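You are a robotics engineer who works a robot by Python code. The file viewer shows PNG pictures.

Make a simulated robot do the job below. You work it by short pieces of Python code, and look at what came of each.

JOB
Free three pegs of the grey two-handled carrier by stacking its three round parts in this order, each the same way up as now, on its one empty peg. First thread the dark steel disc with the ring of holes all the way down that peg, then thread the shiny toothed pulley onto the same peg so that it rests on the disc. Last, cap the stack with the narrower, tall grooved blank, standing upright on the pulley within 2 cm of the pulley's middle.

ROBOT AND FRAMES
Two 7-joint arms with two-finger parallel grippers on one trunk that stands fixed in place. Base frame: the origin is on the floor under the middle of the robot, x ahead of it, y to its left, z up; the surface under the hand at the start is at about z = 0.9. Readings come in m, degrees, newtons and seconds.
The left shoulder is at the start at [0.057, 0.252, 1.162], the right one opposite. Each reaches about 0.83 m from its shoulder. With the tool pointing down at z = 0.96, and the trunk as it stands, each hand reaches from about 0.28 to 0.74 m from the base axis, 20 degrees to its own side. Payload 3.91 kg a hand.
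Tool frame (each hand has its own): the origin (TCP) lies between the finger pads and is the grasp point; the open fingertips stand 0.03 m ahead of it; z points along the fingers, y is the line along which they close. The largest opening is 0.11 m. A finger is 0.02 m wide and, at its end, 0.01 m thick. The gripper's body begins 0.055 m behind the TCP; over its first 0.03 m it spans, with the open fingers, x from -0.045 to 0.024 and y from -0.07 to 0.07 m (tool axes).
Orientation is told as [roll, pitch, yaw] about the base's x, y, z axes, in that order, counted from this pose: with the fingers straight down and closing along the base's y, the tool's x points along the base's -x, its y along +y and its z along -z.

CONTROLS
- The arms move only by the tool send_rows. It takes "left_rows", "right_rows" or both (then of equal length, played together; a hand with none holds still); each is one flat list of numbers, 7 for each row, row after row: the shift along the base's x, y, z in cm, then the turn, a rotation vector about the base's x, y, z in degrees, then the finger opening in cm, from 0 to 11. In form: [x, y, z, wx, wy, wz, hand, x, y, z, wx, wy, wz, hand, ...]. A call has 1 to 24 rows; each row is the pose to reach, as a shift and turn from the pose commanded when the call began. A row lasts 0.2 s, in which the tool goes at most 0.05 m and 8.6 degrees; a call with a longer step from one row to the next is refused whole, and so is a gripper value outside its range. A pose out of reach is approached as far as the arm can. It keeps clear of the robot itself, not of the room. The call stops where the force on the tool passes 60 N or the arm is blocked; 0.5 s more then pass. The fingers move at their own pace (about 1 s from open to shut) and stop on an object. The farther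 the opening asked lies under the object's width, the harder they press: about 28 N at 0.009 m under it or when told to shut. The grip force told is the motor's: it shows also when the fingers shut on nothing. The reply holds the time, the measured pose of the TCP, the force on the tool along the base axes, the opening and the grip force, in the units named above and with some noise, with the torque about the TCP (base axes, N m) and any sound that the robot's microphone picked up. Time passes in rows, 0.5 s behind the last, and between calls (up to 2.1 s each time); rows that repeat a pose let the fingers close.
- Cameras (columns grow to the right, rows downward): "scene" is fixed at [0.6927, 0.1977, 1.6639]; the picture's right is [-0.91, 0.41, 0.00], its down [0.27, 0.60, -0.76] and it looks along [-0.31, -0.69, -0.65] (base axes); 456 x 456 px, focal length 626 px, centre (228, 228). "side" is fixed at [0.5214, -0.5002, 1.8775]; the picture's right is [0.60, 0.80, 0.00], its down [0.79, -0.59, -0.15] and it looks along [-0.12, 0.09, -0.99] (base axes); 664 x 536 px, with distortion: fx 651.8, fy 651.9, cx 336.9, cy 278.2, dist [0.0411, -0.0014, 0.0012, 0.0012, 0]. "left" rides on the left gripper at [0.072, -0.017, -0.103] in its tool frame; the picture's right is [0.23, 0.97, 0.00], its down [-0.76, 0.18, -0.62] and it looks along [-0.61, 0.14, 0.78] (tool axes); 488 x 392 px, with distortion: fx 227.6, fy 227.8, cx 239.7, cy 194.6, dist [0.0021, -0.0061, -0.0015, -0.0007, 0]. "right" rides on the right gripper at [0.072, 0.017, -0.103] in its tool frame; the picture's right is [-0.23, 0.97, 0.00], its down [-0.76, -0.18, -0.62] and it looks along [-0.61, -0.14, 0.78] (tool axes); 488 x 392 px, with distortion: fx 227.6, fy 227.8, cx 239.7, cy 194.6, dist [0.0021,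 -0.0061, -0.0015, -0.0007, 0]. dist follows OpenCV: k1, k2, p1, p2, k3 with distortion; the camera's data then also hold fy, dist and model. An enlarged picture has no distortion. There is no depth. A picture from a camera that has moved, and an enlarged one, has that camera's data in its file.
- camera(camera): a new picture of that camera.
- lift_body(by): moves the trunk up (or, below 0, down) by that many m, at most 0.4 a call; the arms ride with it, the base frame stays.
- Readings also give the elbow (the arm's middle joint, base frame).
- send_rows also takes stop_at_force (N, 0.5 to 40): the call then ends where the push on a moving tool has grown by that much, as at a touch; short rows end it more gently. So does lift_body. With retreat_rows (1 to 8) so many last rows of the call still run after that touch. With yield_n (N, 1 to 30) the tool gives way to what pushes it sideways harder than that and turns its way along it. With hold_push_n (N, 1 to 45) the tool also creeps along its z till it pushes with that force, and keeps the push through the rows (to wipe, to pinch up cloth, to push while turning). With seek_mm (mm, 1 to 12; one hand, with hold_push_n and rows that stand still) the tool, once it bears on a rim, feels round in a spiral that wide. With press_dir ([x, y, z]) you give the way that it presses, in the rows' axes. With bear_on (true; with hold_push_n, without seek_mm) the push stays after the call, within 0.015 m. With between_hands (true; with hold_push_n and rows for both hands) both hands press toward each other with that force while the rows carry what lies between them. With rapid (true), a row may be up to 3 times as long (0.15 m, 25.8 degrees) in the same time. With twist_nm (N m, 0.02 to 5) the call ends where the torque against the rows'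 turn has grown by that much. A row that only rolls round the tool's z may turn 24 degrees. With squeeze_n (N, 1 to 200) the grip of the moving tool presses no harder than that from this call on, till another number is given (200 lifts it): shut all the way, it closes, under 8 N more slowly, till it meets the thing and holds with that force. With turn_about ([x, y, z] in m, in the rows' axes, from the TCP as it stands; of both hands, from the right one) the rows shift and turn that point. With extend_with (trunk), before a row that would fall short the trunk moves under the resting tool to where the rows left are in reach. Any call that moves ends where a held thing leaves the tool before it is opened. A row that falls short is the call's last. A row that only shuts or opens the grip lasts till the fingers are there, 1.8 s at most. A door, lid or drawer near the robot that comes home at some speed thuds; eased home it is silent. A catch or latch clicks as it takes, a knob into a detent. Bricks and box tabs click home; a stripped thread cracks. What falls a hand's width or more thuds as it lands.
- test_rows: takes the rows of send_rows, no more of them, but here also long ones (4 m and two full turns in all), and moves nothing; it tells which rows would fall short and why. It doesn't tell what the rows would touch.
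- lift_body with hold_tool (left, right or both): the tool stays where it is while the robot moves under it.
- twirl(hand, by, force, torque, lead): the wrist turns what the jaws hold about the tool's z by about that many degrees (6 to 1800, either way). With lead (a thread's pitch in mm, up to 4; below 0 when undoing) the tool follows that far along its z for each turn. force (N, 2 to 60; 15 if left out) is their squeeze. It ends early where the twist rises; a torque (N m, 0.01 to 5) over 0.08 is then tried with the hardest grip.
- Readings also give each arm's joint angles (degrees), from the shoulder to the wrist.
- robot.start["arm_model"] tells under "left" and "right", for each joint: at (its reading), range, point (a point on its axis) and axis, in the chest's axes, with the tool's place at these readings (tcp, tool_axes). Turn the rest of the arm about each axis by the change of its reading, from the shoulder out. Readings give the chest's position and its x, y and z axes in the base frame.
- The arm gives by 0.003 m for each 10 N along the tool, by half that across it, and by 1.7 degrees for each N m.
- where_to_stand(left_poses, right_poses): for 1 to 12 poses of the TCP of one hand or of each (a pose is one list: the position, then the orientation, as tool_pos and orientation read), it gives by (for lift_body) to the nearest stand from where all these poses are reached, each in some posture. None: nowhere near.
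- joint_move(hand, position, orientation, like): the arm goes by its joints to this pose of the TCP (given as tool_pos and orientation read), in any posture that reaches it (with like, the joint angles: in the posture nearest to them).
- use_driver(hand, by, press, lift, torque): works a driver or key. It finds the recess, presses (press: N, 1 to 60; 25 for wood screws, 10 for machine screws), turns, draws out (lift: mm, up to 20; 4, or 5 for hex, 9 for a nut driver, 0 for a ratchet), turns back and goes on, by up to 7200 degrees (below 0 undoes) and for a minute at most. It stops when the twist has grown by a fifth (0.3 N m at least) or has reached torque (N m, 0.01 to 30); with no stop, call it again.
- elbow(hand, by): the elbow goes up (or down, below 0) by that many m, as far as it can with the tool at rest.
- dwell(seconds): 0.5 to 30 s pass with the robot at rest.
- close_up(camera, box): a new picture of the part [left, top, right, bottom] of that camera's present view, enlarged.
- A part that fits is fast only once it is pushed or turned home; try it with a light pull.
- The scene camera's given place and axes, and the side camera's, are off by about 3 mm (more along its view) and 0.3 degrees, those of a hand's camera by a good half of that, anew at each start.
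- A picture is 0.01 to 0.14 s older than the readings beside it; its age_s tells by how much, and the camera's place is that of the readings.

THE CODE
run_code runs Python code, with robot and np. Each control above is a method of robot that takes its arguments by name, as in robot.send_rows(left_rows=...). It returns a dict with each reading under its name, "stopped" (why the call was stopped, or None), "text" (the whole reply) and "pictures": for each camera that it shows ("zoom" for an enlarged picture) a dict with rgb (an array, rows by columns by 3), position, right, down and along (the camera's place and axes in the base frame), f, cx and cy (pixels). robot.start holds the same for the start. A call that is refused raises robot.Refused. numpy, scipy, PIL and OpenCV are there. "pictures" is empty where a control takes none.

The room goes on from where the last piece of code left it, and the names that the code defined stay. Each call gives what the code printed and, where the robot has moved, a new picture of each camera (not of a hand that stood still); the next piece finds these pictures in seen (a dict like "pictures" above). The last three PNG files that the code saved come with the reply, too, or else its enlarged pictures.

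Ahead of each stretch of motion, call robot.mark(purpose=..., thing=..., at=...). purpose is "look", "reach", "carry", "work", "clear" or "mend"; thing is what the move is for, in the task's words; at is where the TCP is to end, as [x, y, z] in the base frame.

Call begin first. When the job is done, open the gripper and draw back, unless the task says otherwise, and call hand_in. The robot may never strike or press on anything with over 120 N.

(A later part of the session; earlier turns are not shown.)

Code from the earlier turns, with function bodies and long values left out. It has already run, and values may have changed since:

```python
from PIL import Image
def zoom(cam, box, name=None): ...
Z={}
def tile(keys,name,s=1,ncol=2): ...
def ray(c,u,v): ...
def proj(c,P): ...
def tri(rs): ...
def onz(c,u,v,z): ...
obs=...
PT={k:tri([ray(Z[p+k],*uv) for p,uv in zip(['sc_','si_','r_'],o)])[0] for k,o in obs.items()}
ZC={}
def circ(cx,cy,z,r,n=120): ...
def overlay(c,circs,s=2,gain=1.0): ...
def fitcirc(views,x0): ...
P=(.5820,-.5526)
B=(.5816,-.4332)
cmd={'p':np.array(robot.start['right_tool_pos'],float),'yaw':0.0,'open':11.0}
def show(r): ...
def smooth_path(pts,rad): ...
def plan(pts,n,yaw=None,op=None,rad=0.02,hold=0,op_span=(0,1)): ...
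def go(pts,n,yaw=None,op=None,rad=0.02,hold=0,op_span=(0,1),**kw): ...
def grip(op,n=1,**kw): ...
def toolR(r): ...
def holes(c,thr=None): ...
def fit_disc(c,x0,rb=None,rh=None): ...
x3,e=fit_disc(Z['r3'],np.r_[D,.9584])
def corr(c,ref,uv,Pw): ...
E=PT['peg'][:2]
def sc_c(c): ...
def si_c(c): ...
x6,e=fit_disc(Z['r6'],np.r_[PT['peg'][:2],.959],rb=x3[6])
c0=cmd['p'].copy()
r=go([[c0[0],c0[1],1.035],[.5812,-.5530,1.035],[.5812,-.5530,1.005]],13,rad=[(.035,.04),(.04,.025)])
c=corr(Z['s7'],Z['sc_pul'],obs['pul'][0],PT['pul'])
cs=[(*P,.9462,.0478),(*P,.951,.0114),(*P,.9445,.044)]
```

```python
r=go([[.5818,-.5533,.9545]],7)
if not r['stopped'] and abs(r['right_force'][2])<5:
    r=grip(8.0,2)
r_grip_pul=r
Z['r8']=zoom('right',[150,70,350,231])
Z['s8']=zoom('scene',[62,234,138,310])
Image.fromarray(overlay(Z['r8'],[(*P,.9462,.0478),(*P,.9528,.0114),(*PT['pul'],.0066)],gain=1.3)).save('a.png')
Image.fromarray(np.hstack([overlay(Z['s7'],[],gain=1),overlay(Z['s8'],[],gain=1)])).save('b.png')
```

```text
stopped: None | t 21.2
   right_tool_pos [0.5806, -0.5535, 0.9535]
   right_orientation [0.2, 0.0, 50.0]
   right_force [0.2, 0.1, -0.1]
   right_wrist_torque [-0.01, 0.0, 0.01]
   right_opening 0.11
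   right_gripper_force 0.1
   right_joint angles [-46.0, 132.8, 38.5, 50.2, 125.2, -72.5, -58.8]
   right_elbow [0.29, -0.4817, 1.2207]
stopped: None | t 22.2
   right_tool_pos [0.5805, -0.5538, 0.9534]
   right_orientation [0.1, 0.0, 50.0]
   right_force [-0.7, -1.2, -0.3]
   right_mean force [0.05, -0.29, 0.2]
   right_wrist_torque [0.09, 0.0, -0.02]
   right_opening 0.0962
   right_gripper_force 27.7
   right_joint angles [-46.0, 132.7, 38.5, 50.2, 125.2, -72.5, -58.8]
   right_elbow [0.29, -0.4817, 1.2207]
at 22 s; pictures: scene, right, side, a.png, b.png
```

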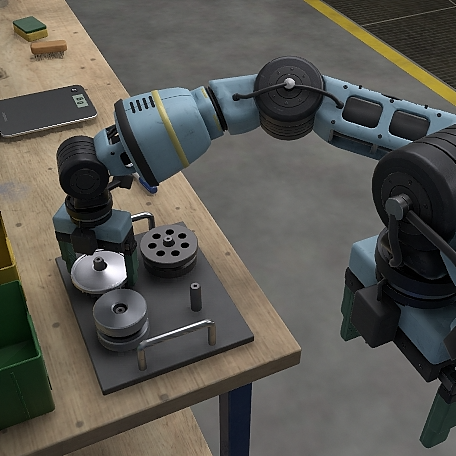

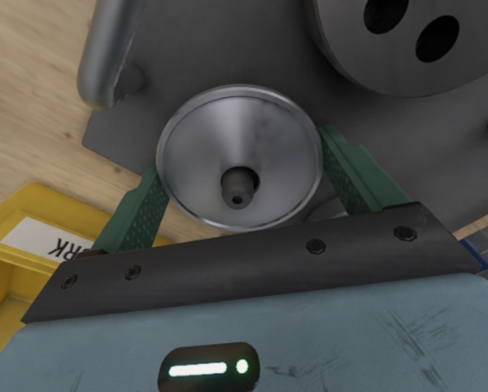

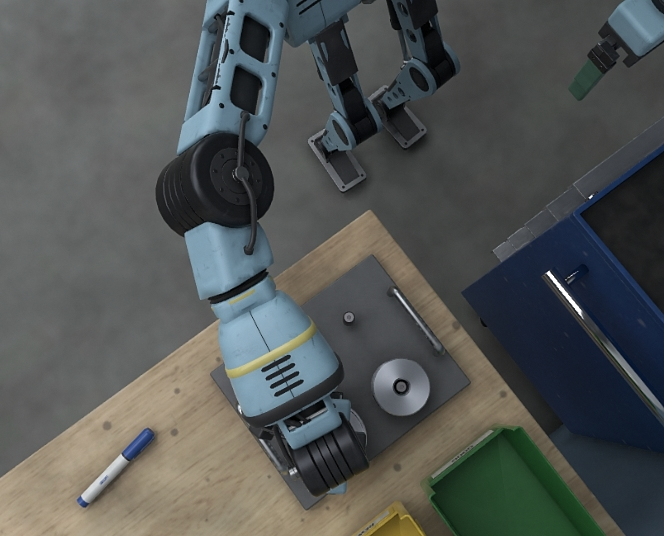

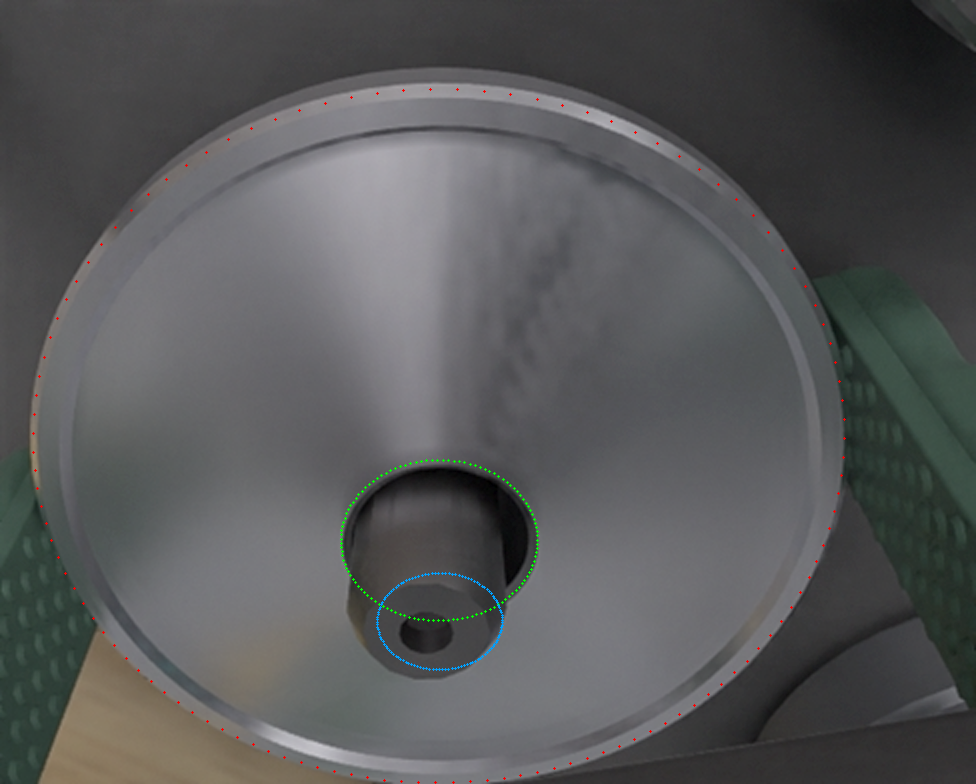

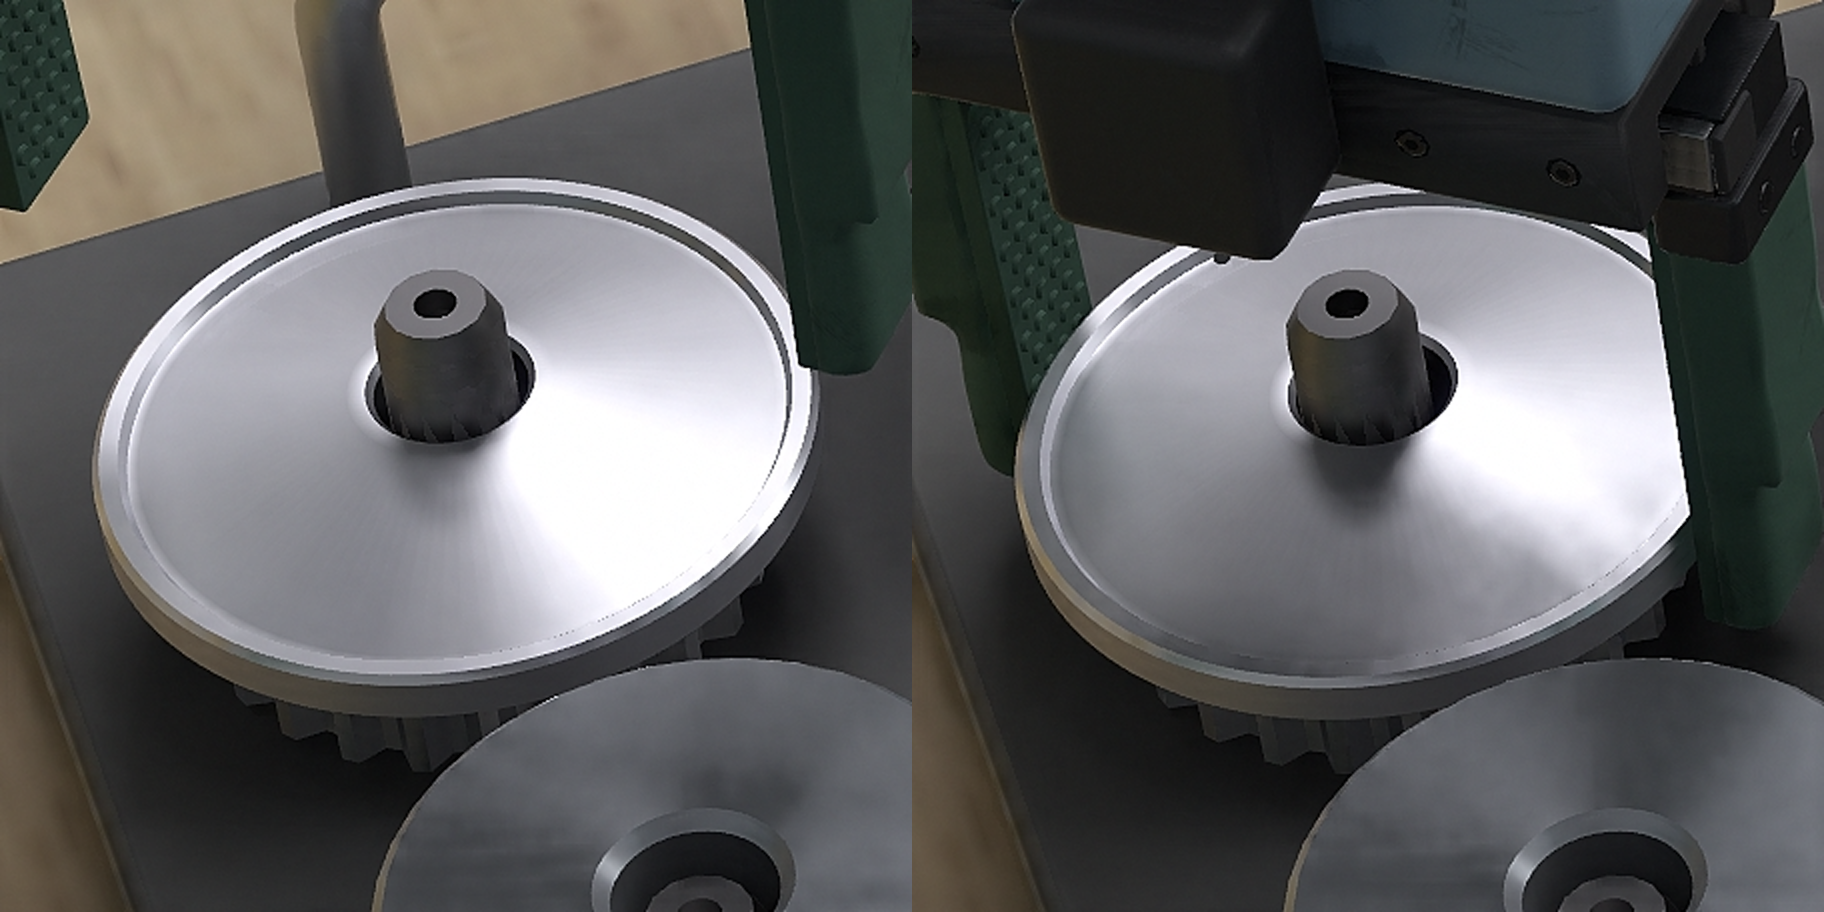

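```python
Eh=onz(Z['r6'],215.5,280.5,.968);print('peg by hand cam',Eh)
robot.mark(purpose='carry',thing='shiny toothed pulley',at=[.461,-.5543,.993])
c0=cmd['p'].copy()
r=go([[c0[0],c0[1],1.037],[.4610,-.5543,1.037],[.4610,-.5543,1.016]],18,rad=[(.02,.035),(.035,.017)])
Z['r9']=zoom('right',[150,70,350,231])
Z['s9']=zoom('scene',[115,175,215,275])
Z['si9']=zoom('side',[225,324,336,414])
dz=r['right_tool_pos'][2]-r_grip_pul['right_tool_pos'][2]
Pn=np.array(P)+np.array(r['right_tool_pos'][:2])-r_grip_pul['right_tool_pos'][:2]
print(Pn,dz)
Image.fromarray(overlay(Z['r9'],[(*Pn,.9462+dz,.0478),(*Pn,.9528+dz,.0114)],gain=1.3)).save('a.png')
cs=[(*E,.9462+dz,.0478),(*E,.9528+dz,.0114),(*E,.919+dz,.040)]
Image.fromarray(overlay(sc_c(Z['s9']),cs,gain=1.3)).save('b.png')
Image.fromarray(overlay(si_c(Z['si9']),cs[:1],gain=1.3)).save('c.png')
```

```text
peg by hand cam [ 0.4622 -0.5538  0.968 ]
stopped: None | t 26.8
   right_tool_pos [0.4607, -0.5547, 1.0161]
   right_orientation [0.0, -0.1, 50.1]
   right_force [0.1, 0.5, -4.2]
   right_wrist_torque [-0.04, -0.02, -0.02]
   right_opening 0.0962
   right_gripper_force 27.9
   right_joint angles [-11.4, 111.0, 26.0, 86.8, 107.8, -79.9, -44.0]
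   right_elbow [0.1543, -0.5582, 1.2515]
[ 0.4622 -0.5535] 0.06269999999999998
at 27 s; pictures: scene, right, side, a.png, b.png, c.png
```

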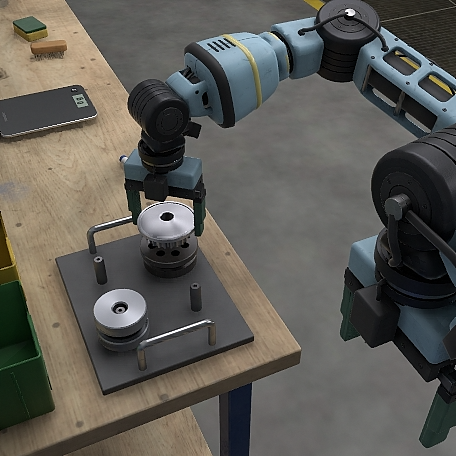

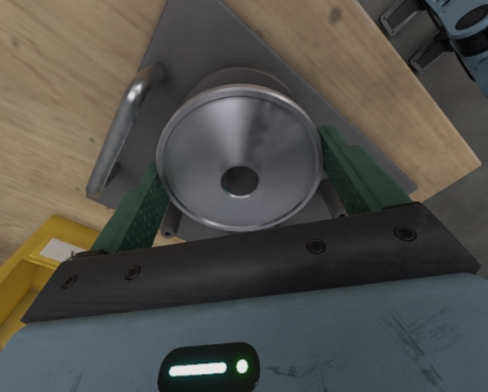

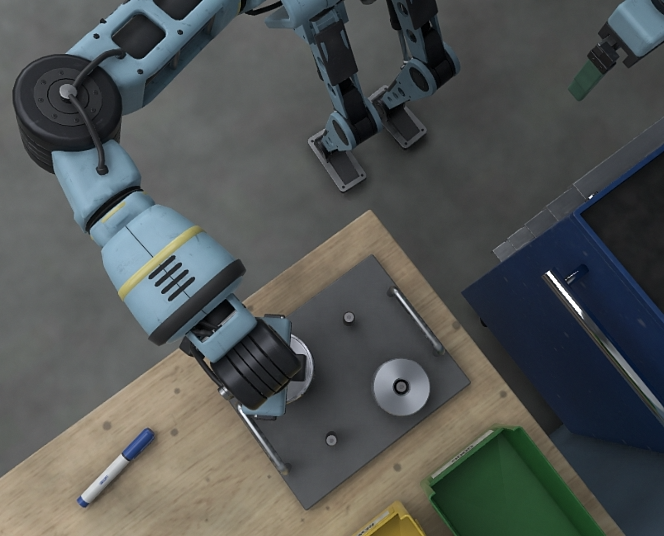

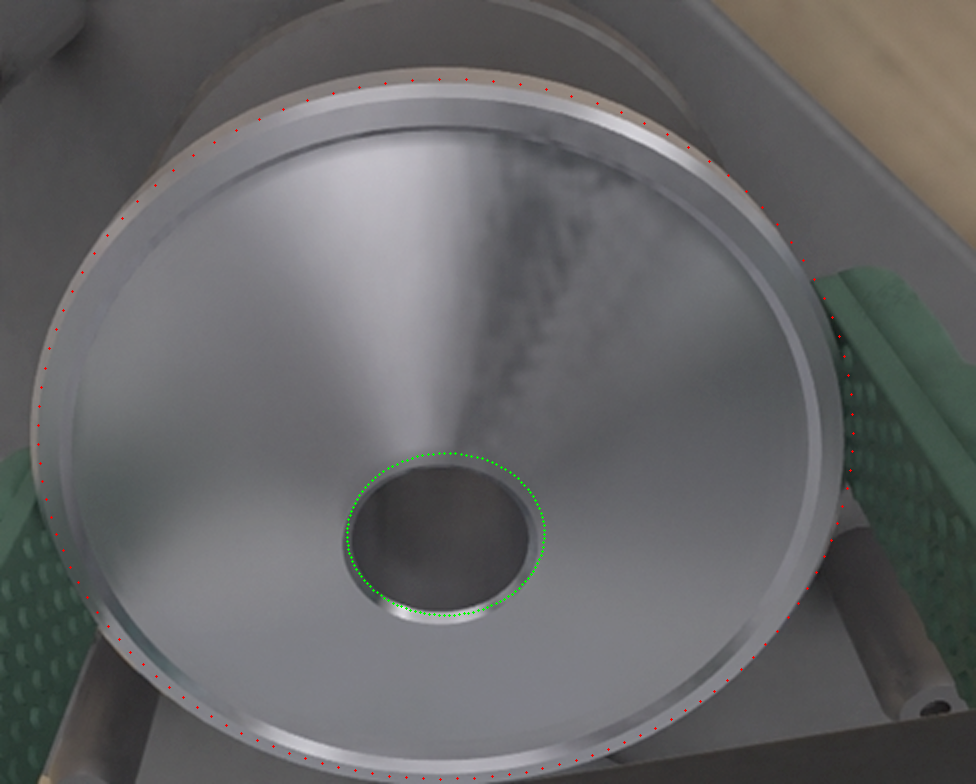

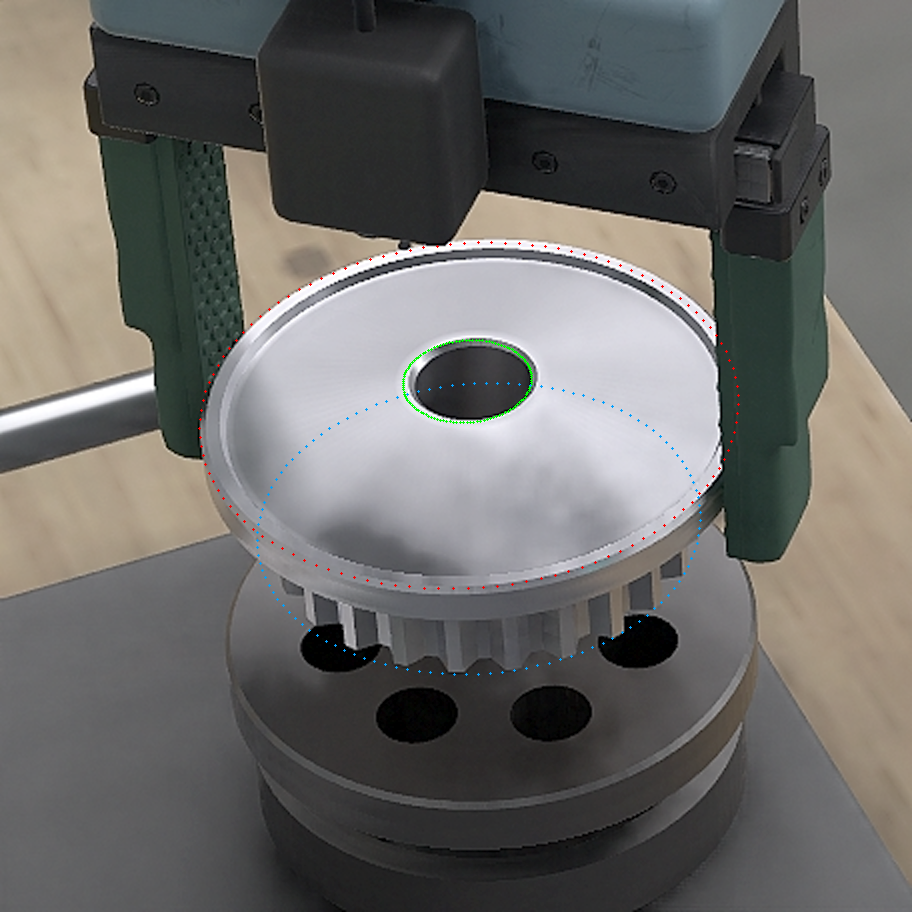

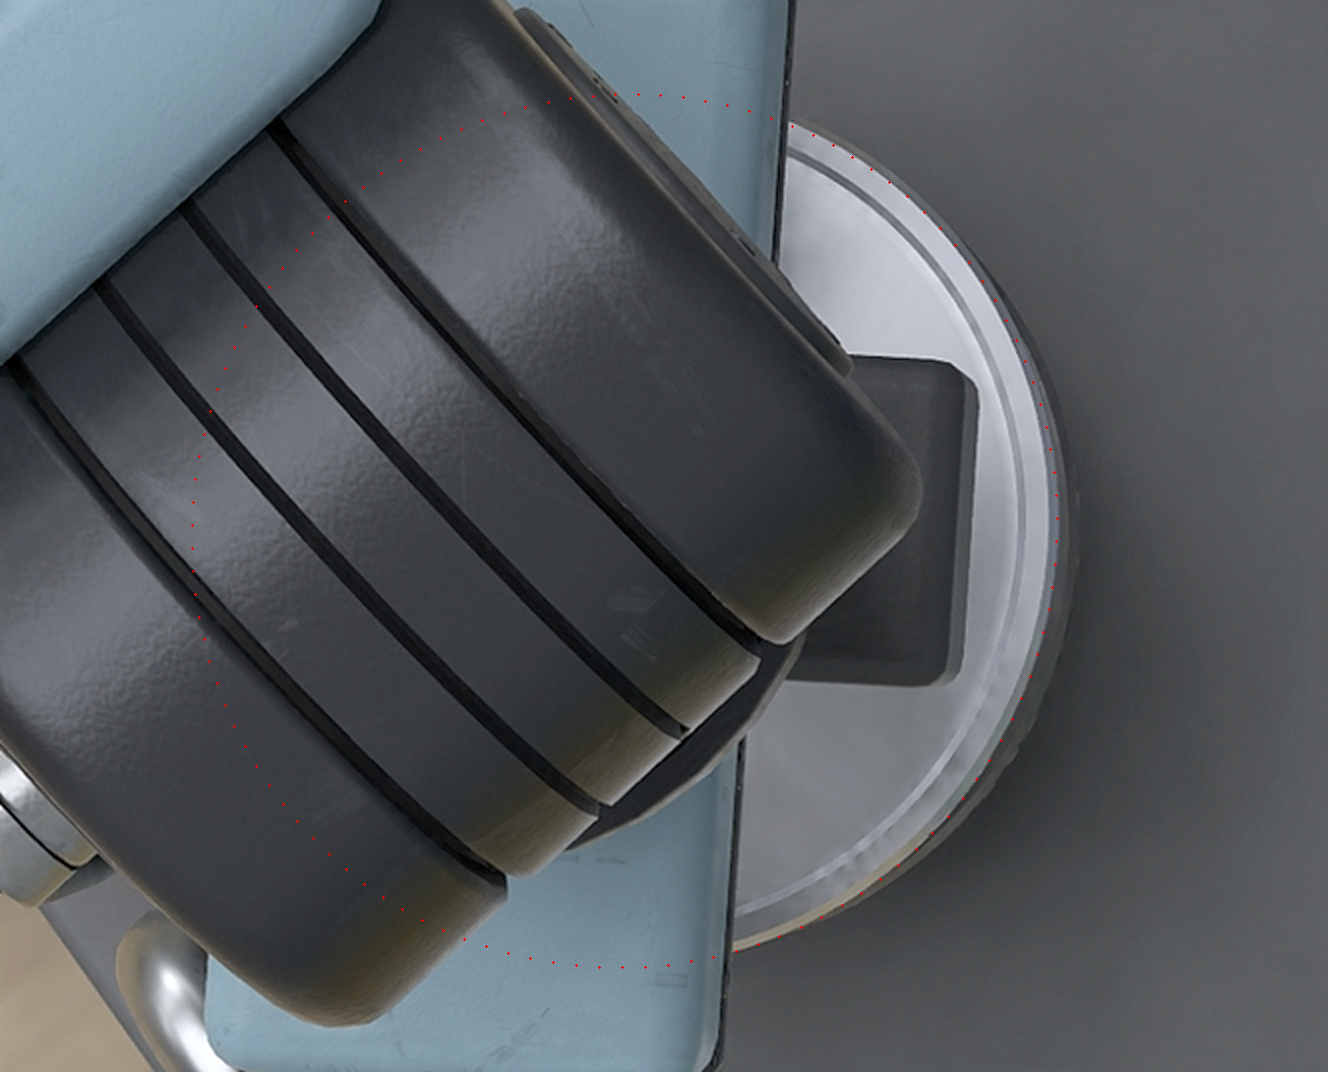

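```python
r=go([[.4611,-.5541,.9905]],6,stop_at_force=8)
Z['r10']=zoom('right',[150,70,350,231])
Z['s10']=zoom('scene',[115,185,215,285])
dz=.9584-.9195
cs=[(*E,.9462+dz,.0478),(*E,.9528+dz,.0114),(*E,.9584,.040),(*E,.9584,.0476)]
Image.fromarray(overlay(sc_c(Z['s10']),cs,gain=1.3)).save('b.png')
```

```text
t: 29.1
left_tool_pos: [0.4296, -0.0418, 1.2258]
left_orientation: [0.0, 0.1, 0.1]
left_force: [-0.1, -0.2, -0.9]
left_wrist_torque: [0.01, -0.02, 0.03]
left_opening: 0.1099
left_gripper_force: 0.1
left_joint angles: [139.6, 2.8, -77.2, 77.1, 112.7, -108.1, 80.9]
left_elbow: [0.3552, 0.2388, 1.3114]
right_tool_pos: [0.4631, -0.5551, 0.9949]
right_orientation: [0.0, -0.1, 50.0]
right_force: [-0.2, 0.5, -1.5]
right_wrist_torque: [0.06, -0.07, -0.02]
right_opening: 0.0962
right_gripper_force: 28.0
right_joint angles: [-14.2, 110.8, 25.6, 87.0, 107.4, -76.7, -43.8]
right_elbow: [0.1605, -0.5559, 1.2449]
right joints allow a turn about the tool's z of: [240.0, -130.0]
trunk travel left (down, up): [-0.423, 0.092]
chest position: [0.0404, -0.0001, 1.1689]
chest axes: [[0.911, 0.0, -0.4125], [0.0, 1.0, 0.0001], [0.4125, -0.0001, 0.911]]
stopped in row 6 (right hand): the force on the tool changed by as much as was asked; the commanded pose now lies on the row's line, as far along as the tool got
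at 29 s; pictures: scene, right, side, b.png
```

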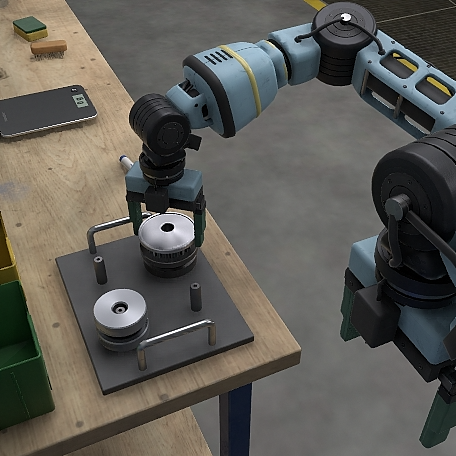

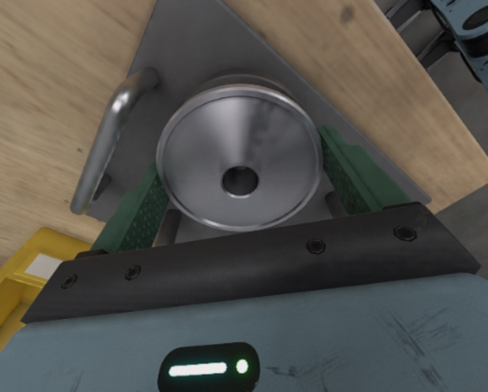

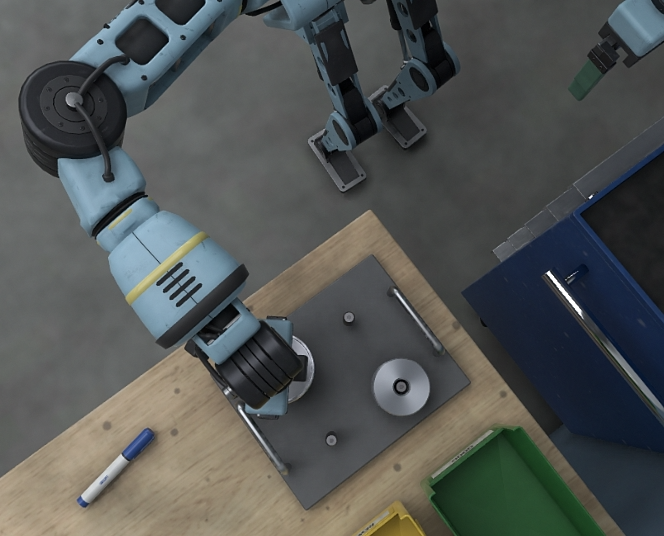

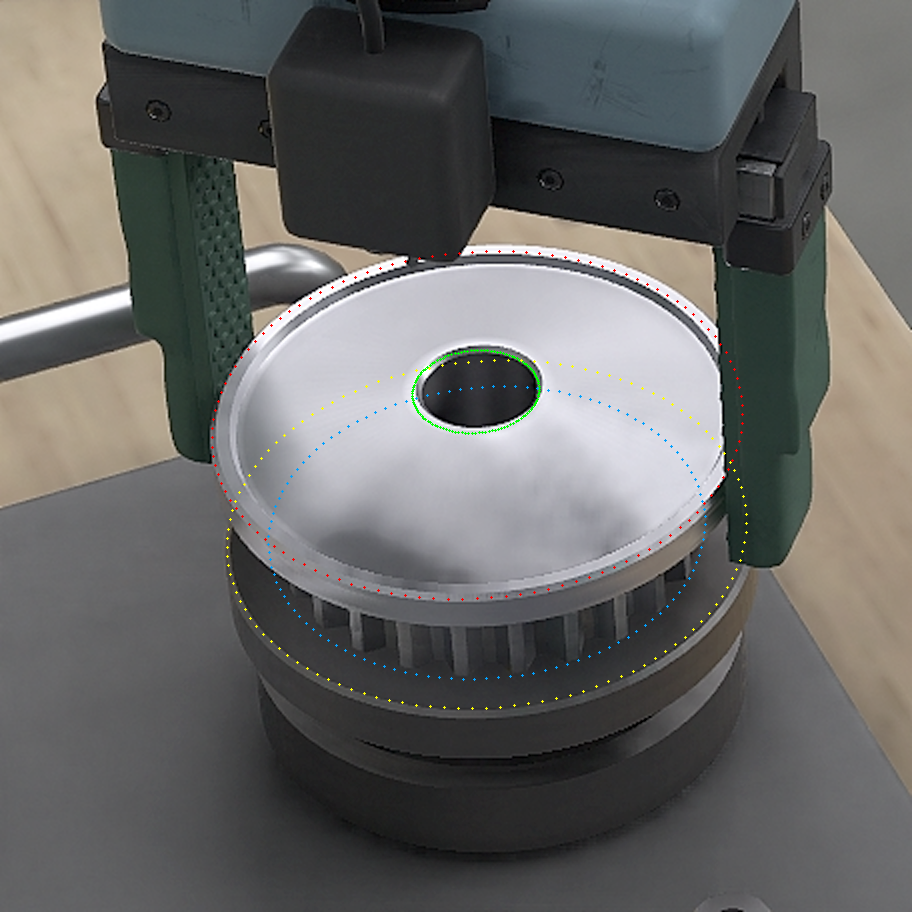

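```python
cmd['p']=np.array([.4611,-.5541,.9942])
robot.mark(purpose='clear',thing='shiny toothed pulley',at=[.461,-.554,1.04])
r=grip(11.0,1)
robot.mark(purpose='reach',thing='tall grooved blank',at=[.5822,-.4333,.958])
c0=cmd['p'].copy()
r=go([[c0[0],c0[1],1.062],[.5822,-.4333,1.062],[.5822,-.4333,.958]],20,op=10.2,op_span=(.3,.6),rad=[(.033,.05),(.06,.045)])
Z['r11']=zoom('right',[150,90,350,251])
Z['s11']=zoom('scene',[115,185,215,285])
Z['si11']=zoom('side',[225,324,336,414])
Image.fromarray(overlay(Z['r11'],[(*B,.9735,.0378),(*B,.9735,.0127),(*PT['blank'],.0066)],gain=1.3)).save('a.png')
dz=.040
cs=[(*E,.9462+dz,.0478),(*E,.9528+dz,.0114),(*E,.9584,.040),(*E,.9584,.0476)]
Image.fromarray(overlay(sc_c(Z['s11']),cs,gain=1.3)).save('b.png')
Image.fromarray(overlay(si_c(Z['si11']),cs[:2],gain=1.3)).save('c.png')
```

```text
stopped: None | t 29.6
   right_tool_pos [0.4633, -0.5551, 0.995]
   right_orientation [-0.1, -0.1, 50.0]
   right_force [0.6, 0.3, -0.7]
   right_mean force [0.04, -0.41, -1.07]
   right_wrist_torque [0.02, 0.01, -0.03]
   right_opening 0.1098
   right_gripper_force 0.0
   right_joint angles [-14.2, 110.8, 25.6, 87.0, 107.5, -76.6, -43.9]
   right_elbow [0.1605, -0.5559, 1.2449]
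stopped: None | t 33.9
   right_tool_pos [0.5838, -0.4329, 0.9579]
   right_orientation [0.1, 0.1, 50.0]
   right_force [-0.4, 0.8, 0.1]
   right_wrist_torque [0.01, 0.01, 0.03]
   right_opening 0.1029
   right_gripper_force 0.0
   right_joint angles [-39.2, 136.6, 37.3, 70.7, 121.3, -67.2, -38.1]
   right_elbow [0.2964, -0.4694, 1.2537]
at 34 s; pictures: scene, right, side, a.png, b.png, c.png
```

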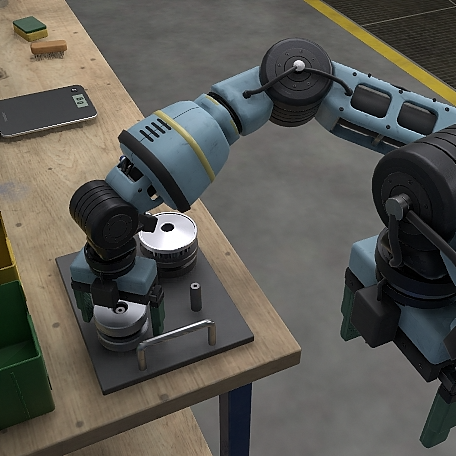

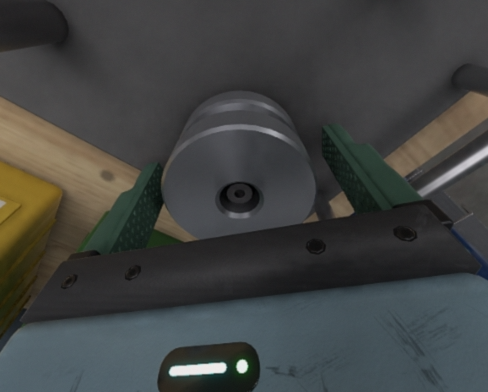

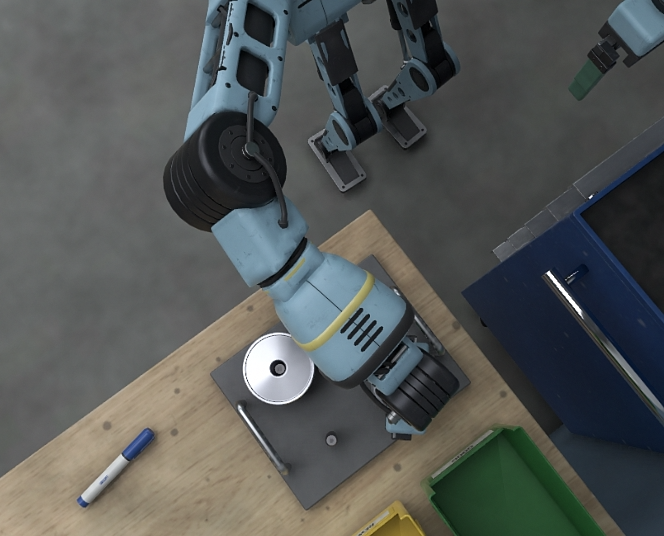

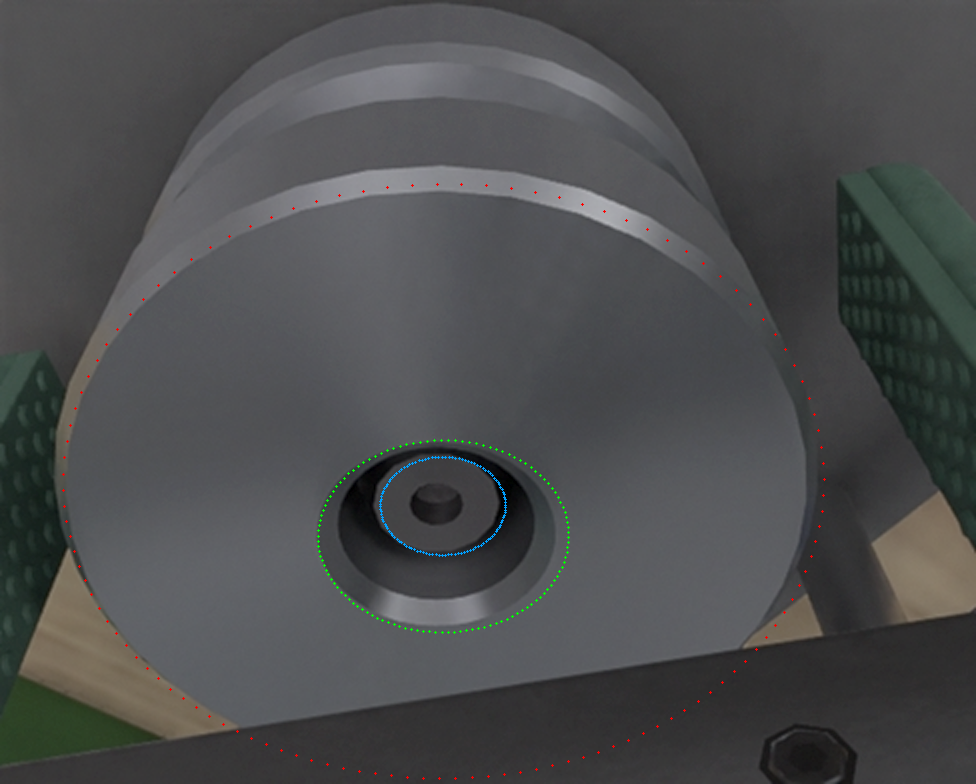

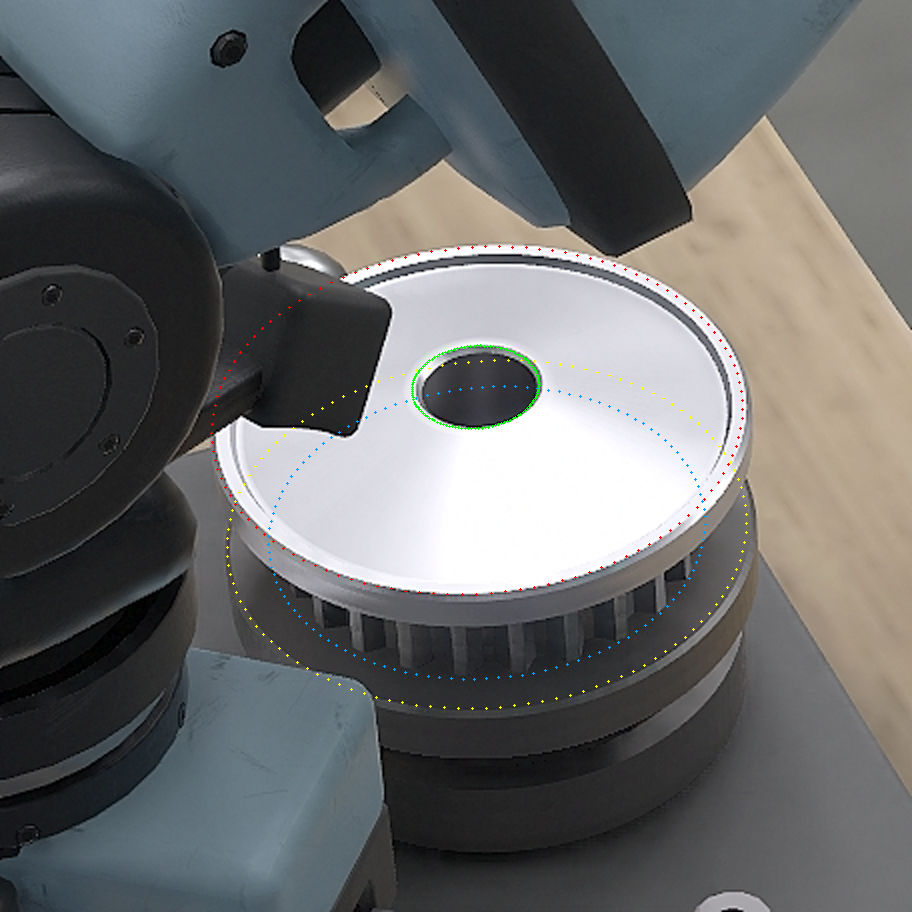

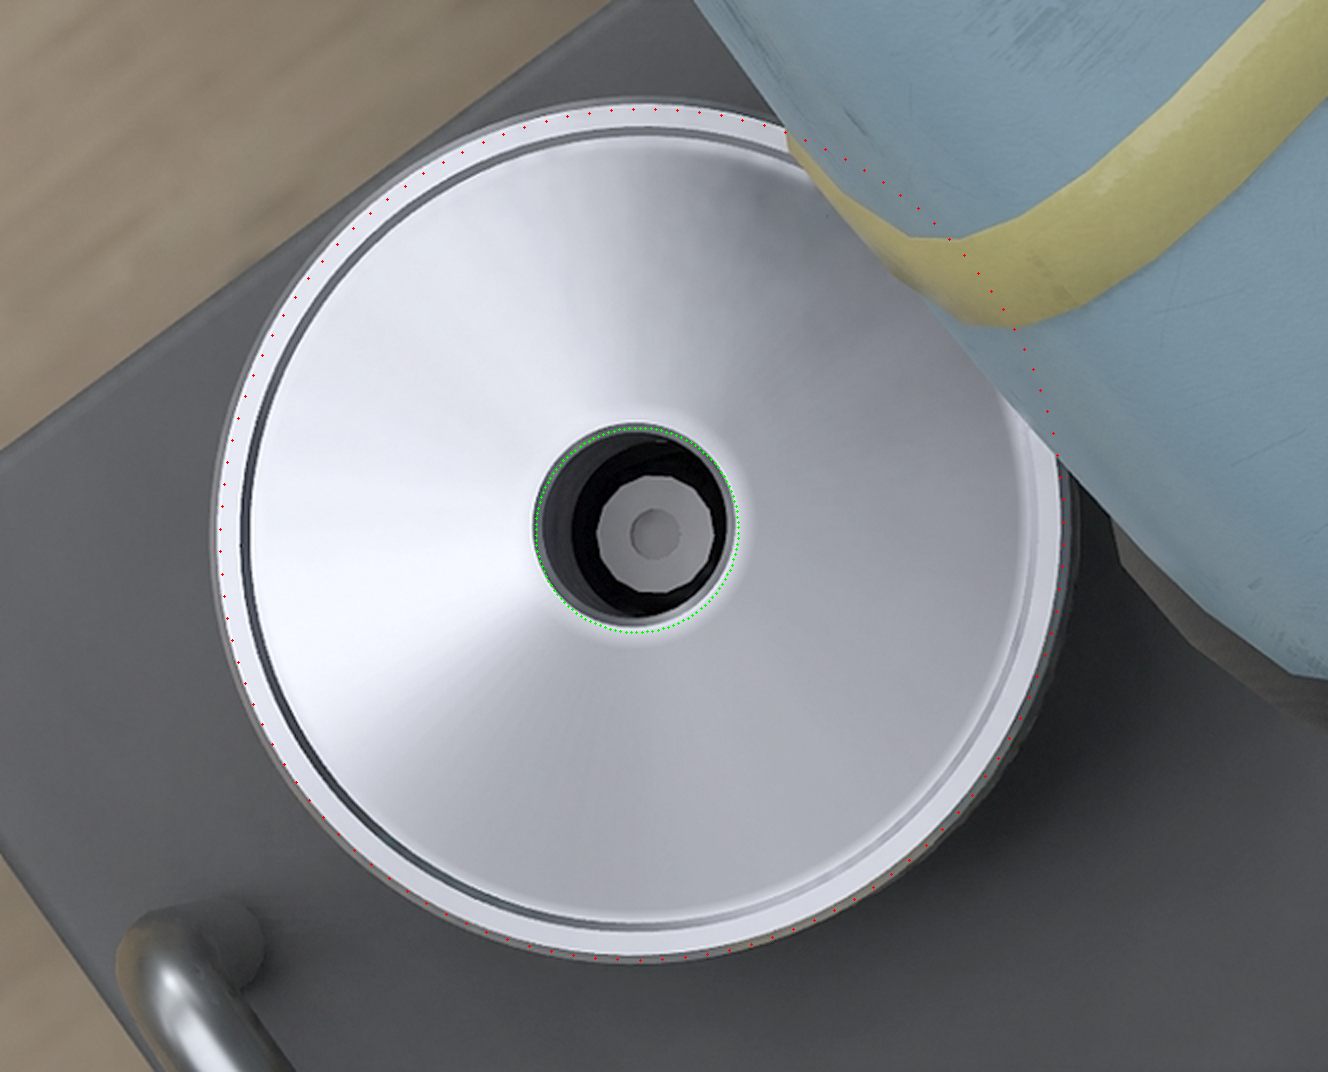

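```python
r=grip(6.0,2)
r_grip_b=r
Z['r12']=zoom('right',[150,90,350,251])
if 0.074<r['right_opening']<0.083 and r['right_gripper_force']>20:
    robot.mark(purpose='carry',thing='tall grooved blank',at=[.463,-.5525,1.032])
    c0=cmd['p'].copy()
    r=go([[c0[0],c0[1],1.072],[.4628,-.5526,1.072],[.4628,-.5526,1.050]],23,rad=[(.04,.05),(.04,.018)])
    Z['r13']=zoom('right',[150,90,350,251])
    Z['s13']=zoom('scene',[110,160,220,270])
    Z['si13']=zoom('side',[225,324,336,414])
    dz=r['right_tool_pos'][2]-r_grip_b['right_tool_pos'][2]
    Image.fromarray(np.hstack([Z['r12']['rgb'],Z['r13']['rgb']])).save('a.png')
    cs=[(*E,.9735+dz,.0378),(*E,.9735+dz,.0124),(*E,.9205+dz,.0392)]
    Image.fromarray(overlay(sc_c(Z['s13']),cs,gain=1.3)).save('b.png')
    Image.fromarray(overlay(si_c(Z['si13']),[cs[0],cs[2]],gain=1.3)).save('c.png')
```

```text
stopped: None | t 34.9
   right_tool_pos [0.584, -0.4327, 0.9582]
   right_orientation [0.1, 0.1, 50.0]
   right_force [-0.1, 0.4, -0.7]
   right_mean force [0.17, -0.08, 0.08]
   right_wrist_torque [-0.17, 0.01, 0.07]
   right_opening 0.0778
   right_gripper_force 28.1
   right_joint angles [-39.2, 136.6, 37.4, 70.7, 121.3, -67.2, -38.2]
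   right_elbow [0.2964, -0.4694, 1.2537]
stopped: None | t 40.0
   right_tool_pos [0.4632, -0.5544, 1.051]
   right_orientation [0.1, 0.1, 50.0]
   right_force [-0.3, -0.1, -6.0]
   right_wrist_torque [0.0, 0.0, 0.0]
   right_opening 0.0778
   right_gripper_force 27.9
   right_joint angles [-8.7, 112.5, 26.6, 85.2, 109.5, -83.7, -44.5]
   right_elbow [0.1542, -0.5531, 1.2625]
at 40 s; pictures: scene, right, side, a.png, b.png, c.png
```

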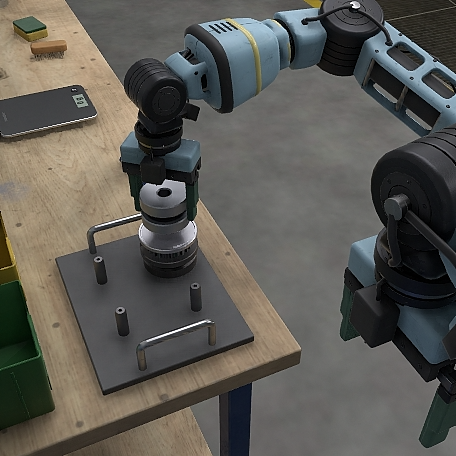

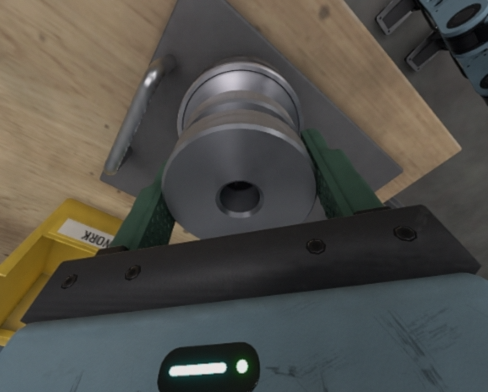

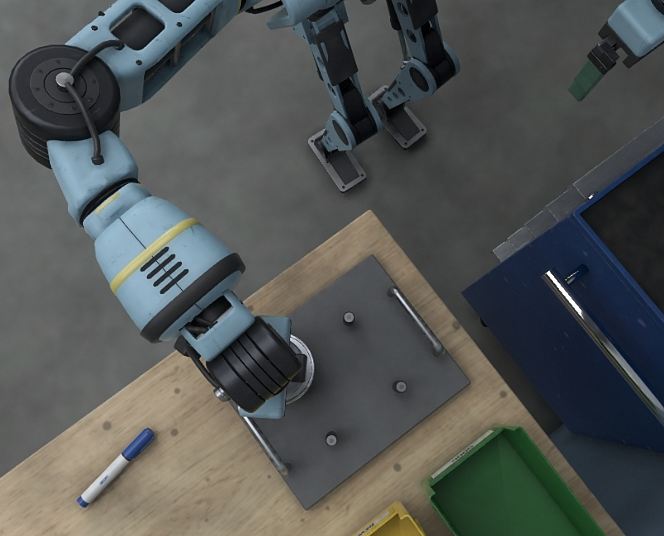

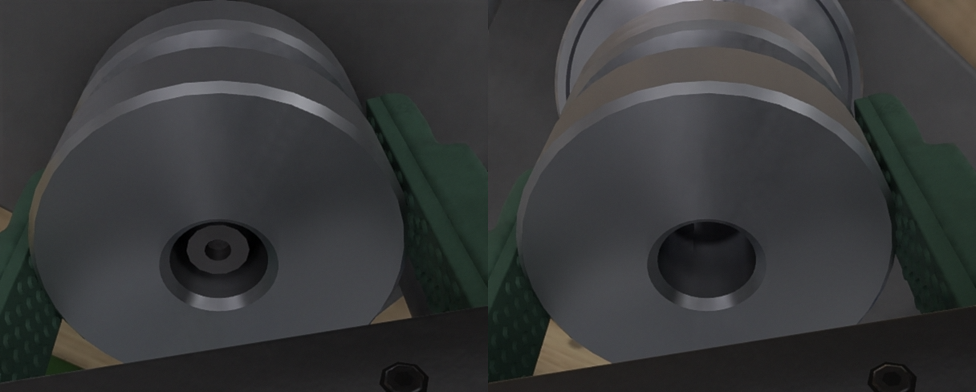

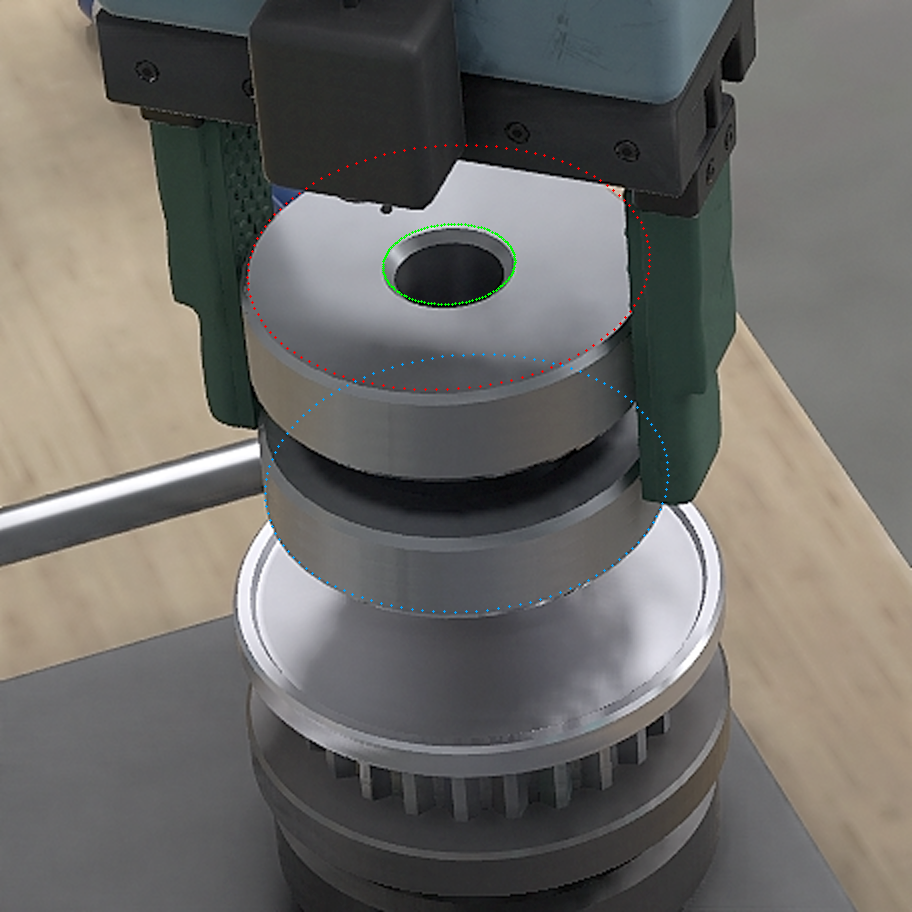

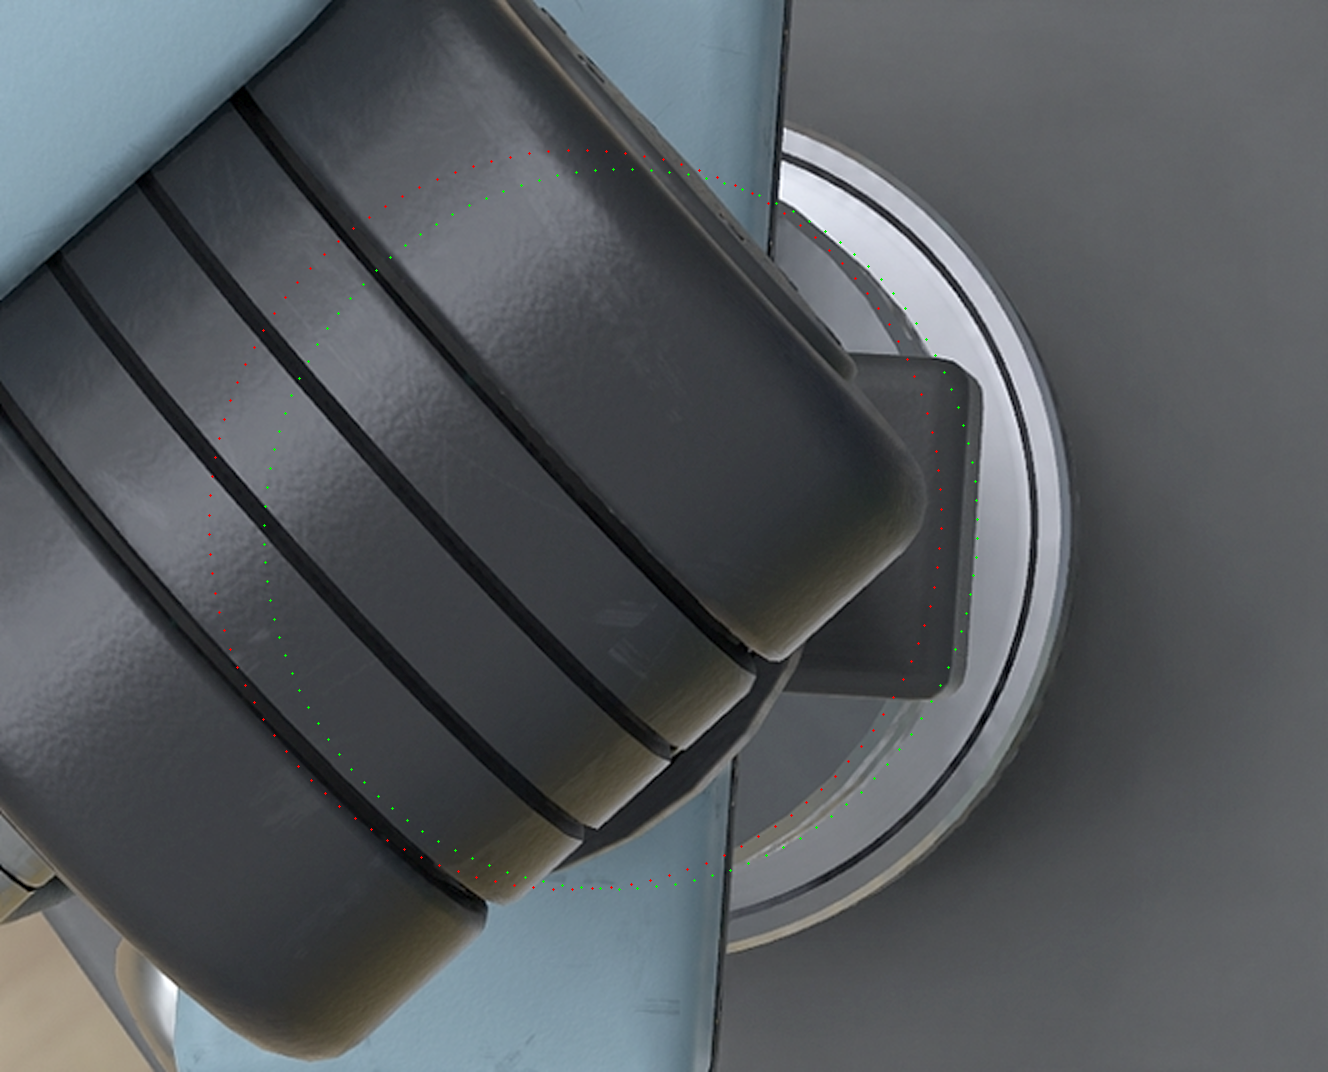

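```python
r=go([[.4624,-.5524,1.027]],7,stop_at_force=9)
Z['s14']=zoom('scene',[110,175,220,285])
dz=.9928-.9185
cs=[(*E,.9735+dz,.0378),(*E,.9735+dz,.0124),(*E,.9205+dz,.0392)]
Image.fromarray(overlay(sc_c(Z['s14']),cs,gain=1.3)).save('b.png')
```

```text
t: 42.0
left_tool_pos: [0.4297, -0.042, 1.2257]
left_orientation: [0.0, 0.1, 0.1]
left_force: [-0.7, -0.2, -0.4]
left_wrist_torque: [-0.05, 0.02, -0.02]
left_opening: 0.1099
left_gripper_force: 0.1
left_joint angles: [139.6, 2.8, -77.2, 77.1, 112.7, -108.1, 80.9]
left_elbow: [0.3552, 0.2388, 1.3114]
right_tool_pos: [0.4644, -0.5541, 1.0326]
right_orientation: [0.1, 0.1, 50.0]
right_force: [-0.2, 0.1, -4.8]
right_wrist_torque: [-0.02, 0.04, 0.0]
right_opening: 0.0778
right_gripper_force: 28.2
right_joint angles: [-10.2, 112.1, 26.2, 85.8, 108.9, -81.6, -44.3]
right_elbow: [0.1534, -0.5573, 1.2593]
right joints allow a turn about the tool's z of: [240.0, -130.0]
trunk travel left (down, up): [-0.423, 0.091]
chest position: [0.0404, -0.0003, 1.1692]
chest axes: [[0.9112, 0.0001, -0.412], [0.0, 1.0, 0.0003], [0.412, -0.0002, 0.9112]]
stopped in row 7 (right hand): the force on the tool changed by as much as was asked; the commanded pose now lies on the row's line, as far along as the tool got
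at 42 s; pictures: scene, right, side, b.png
```

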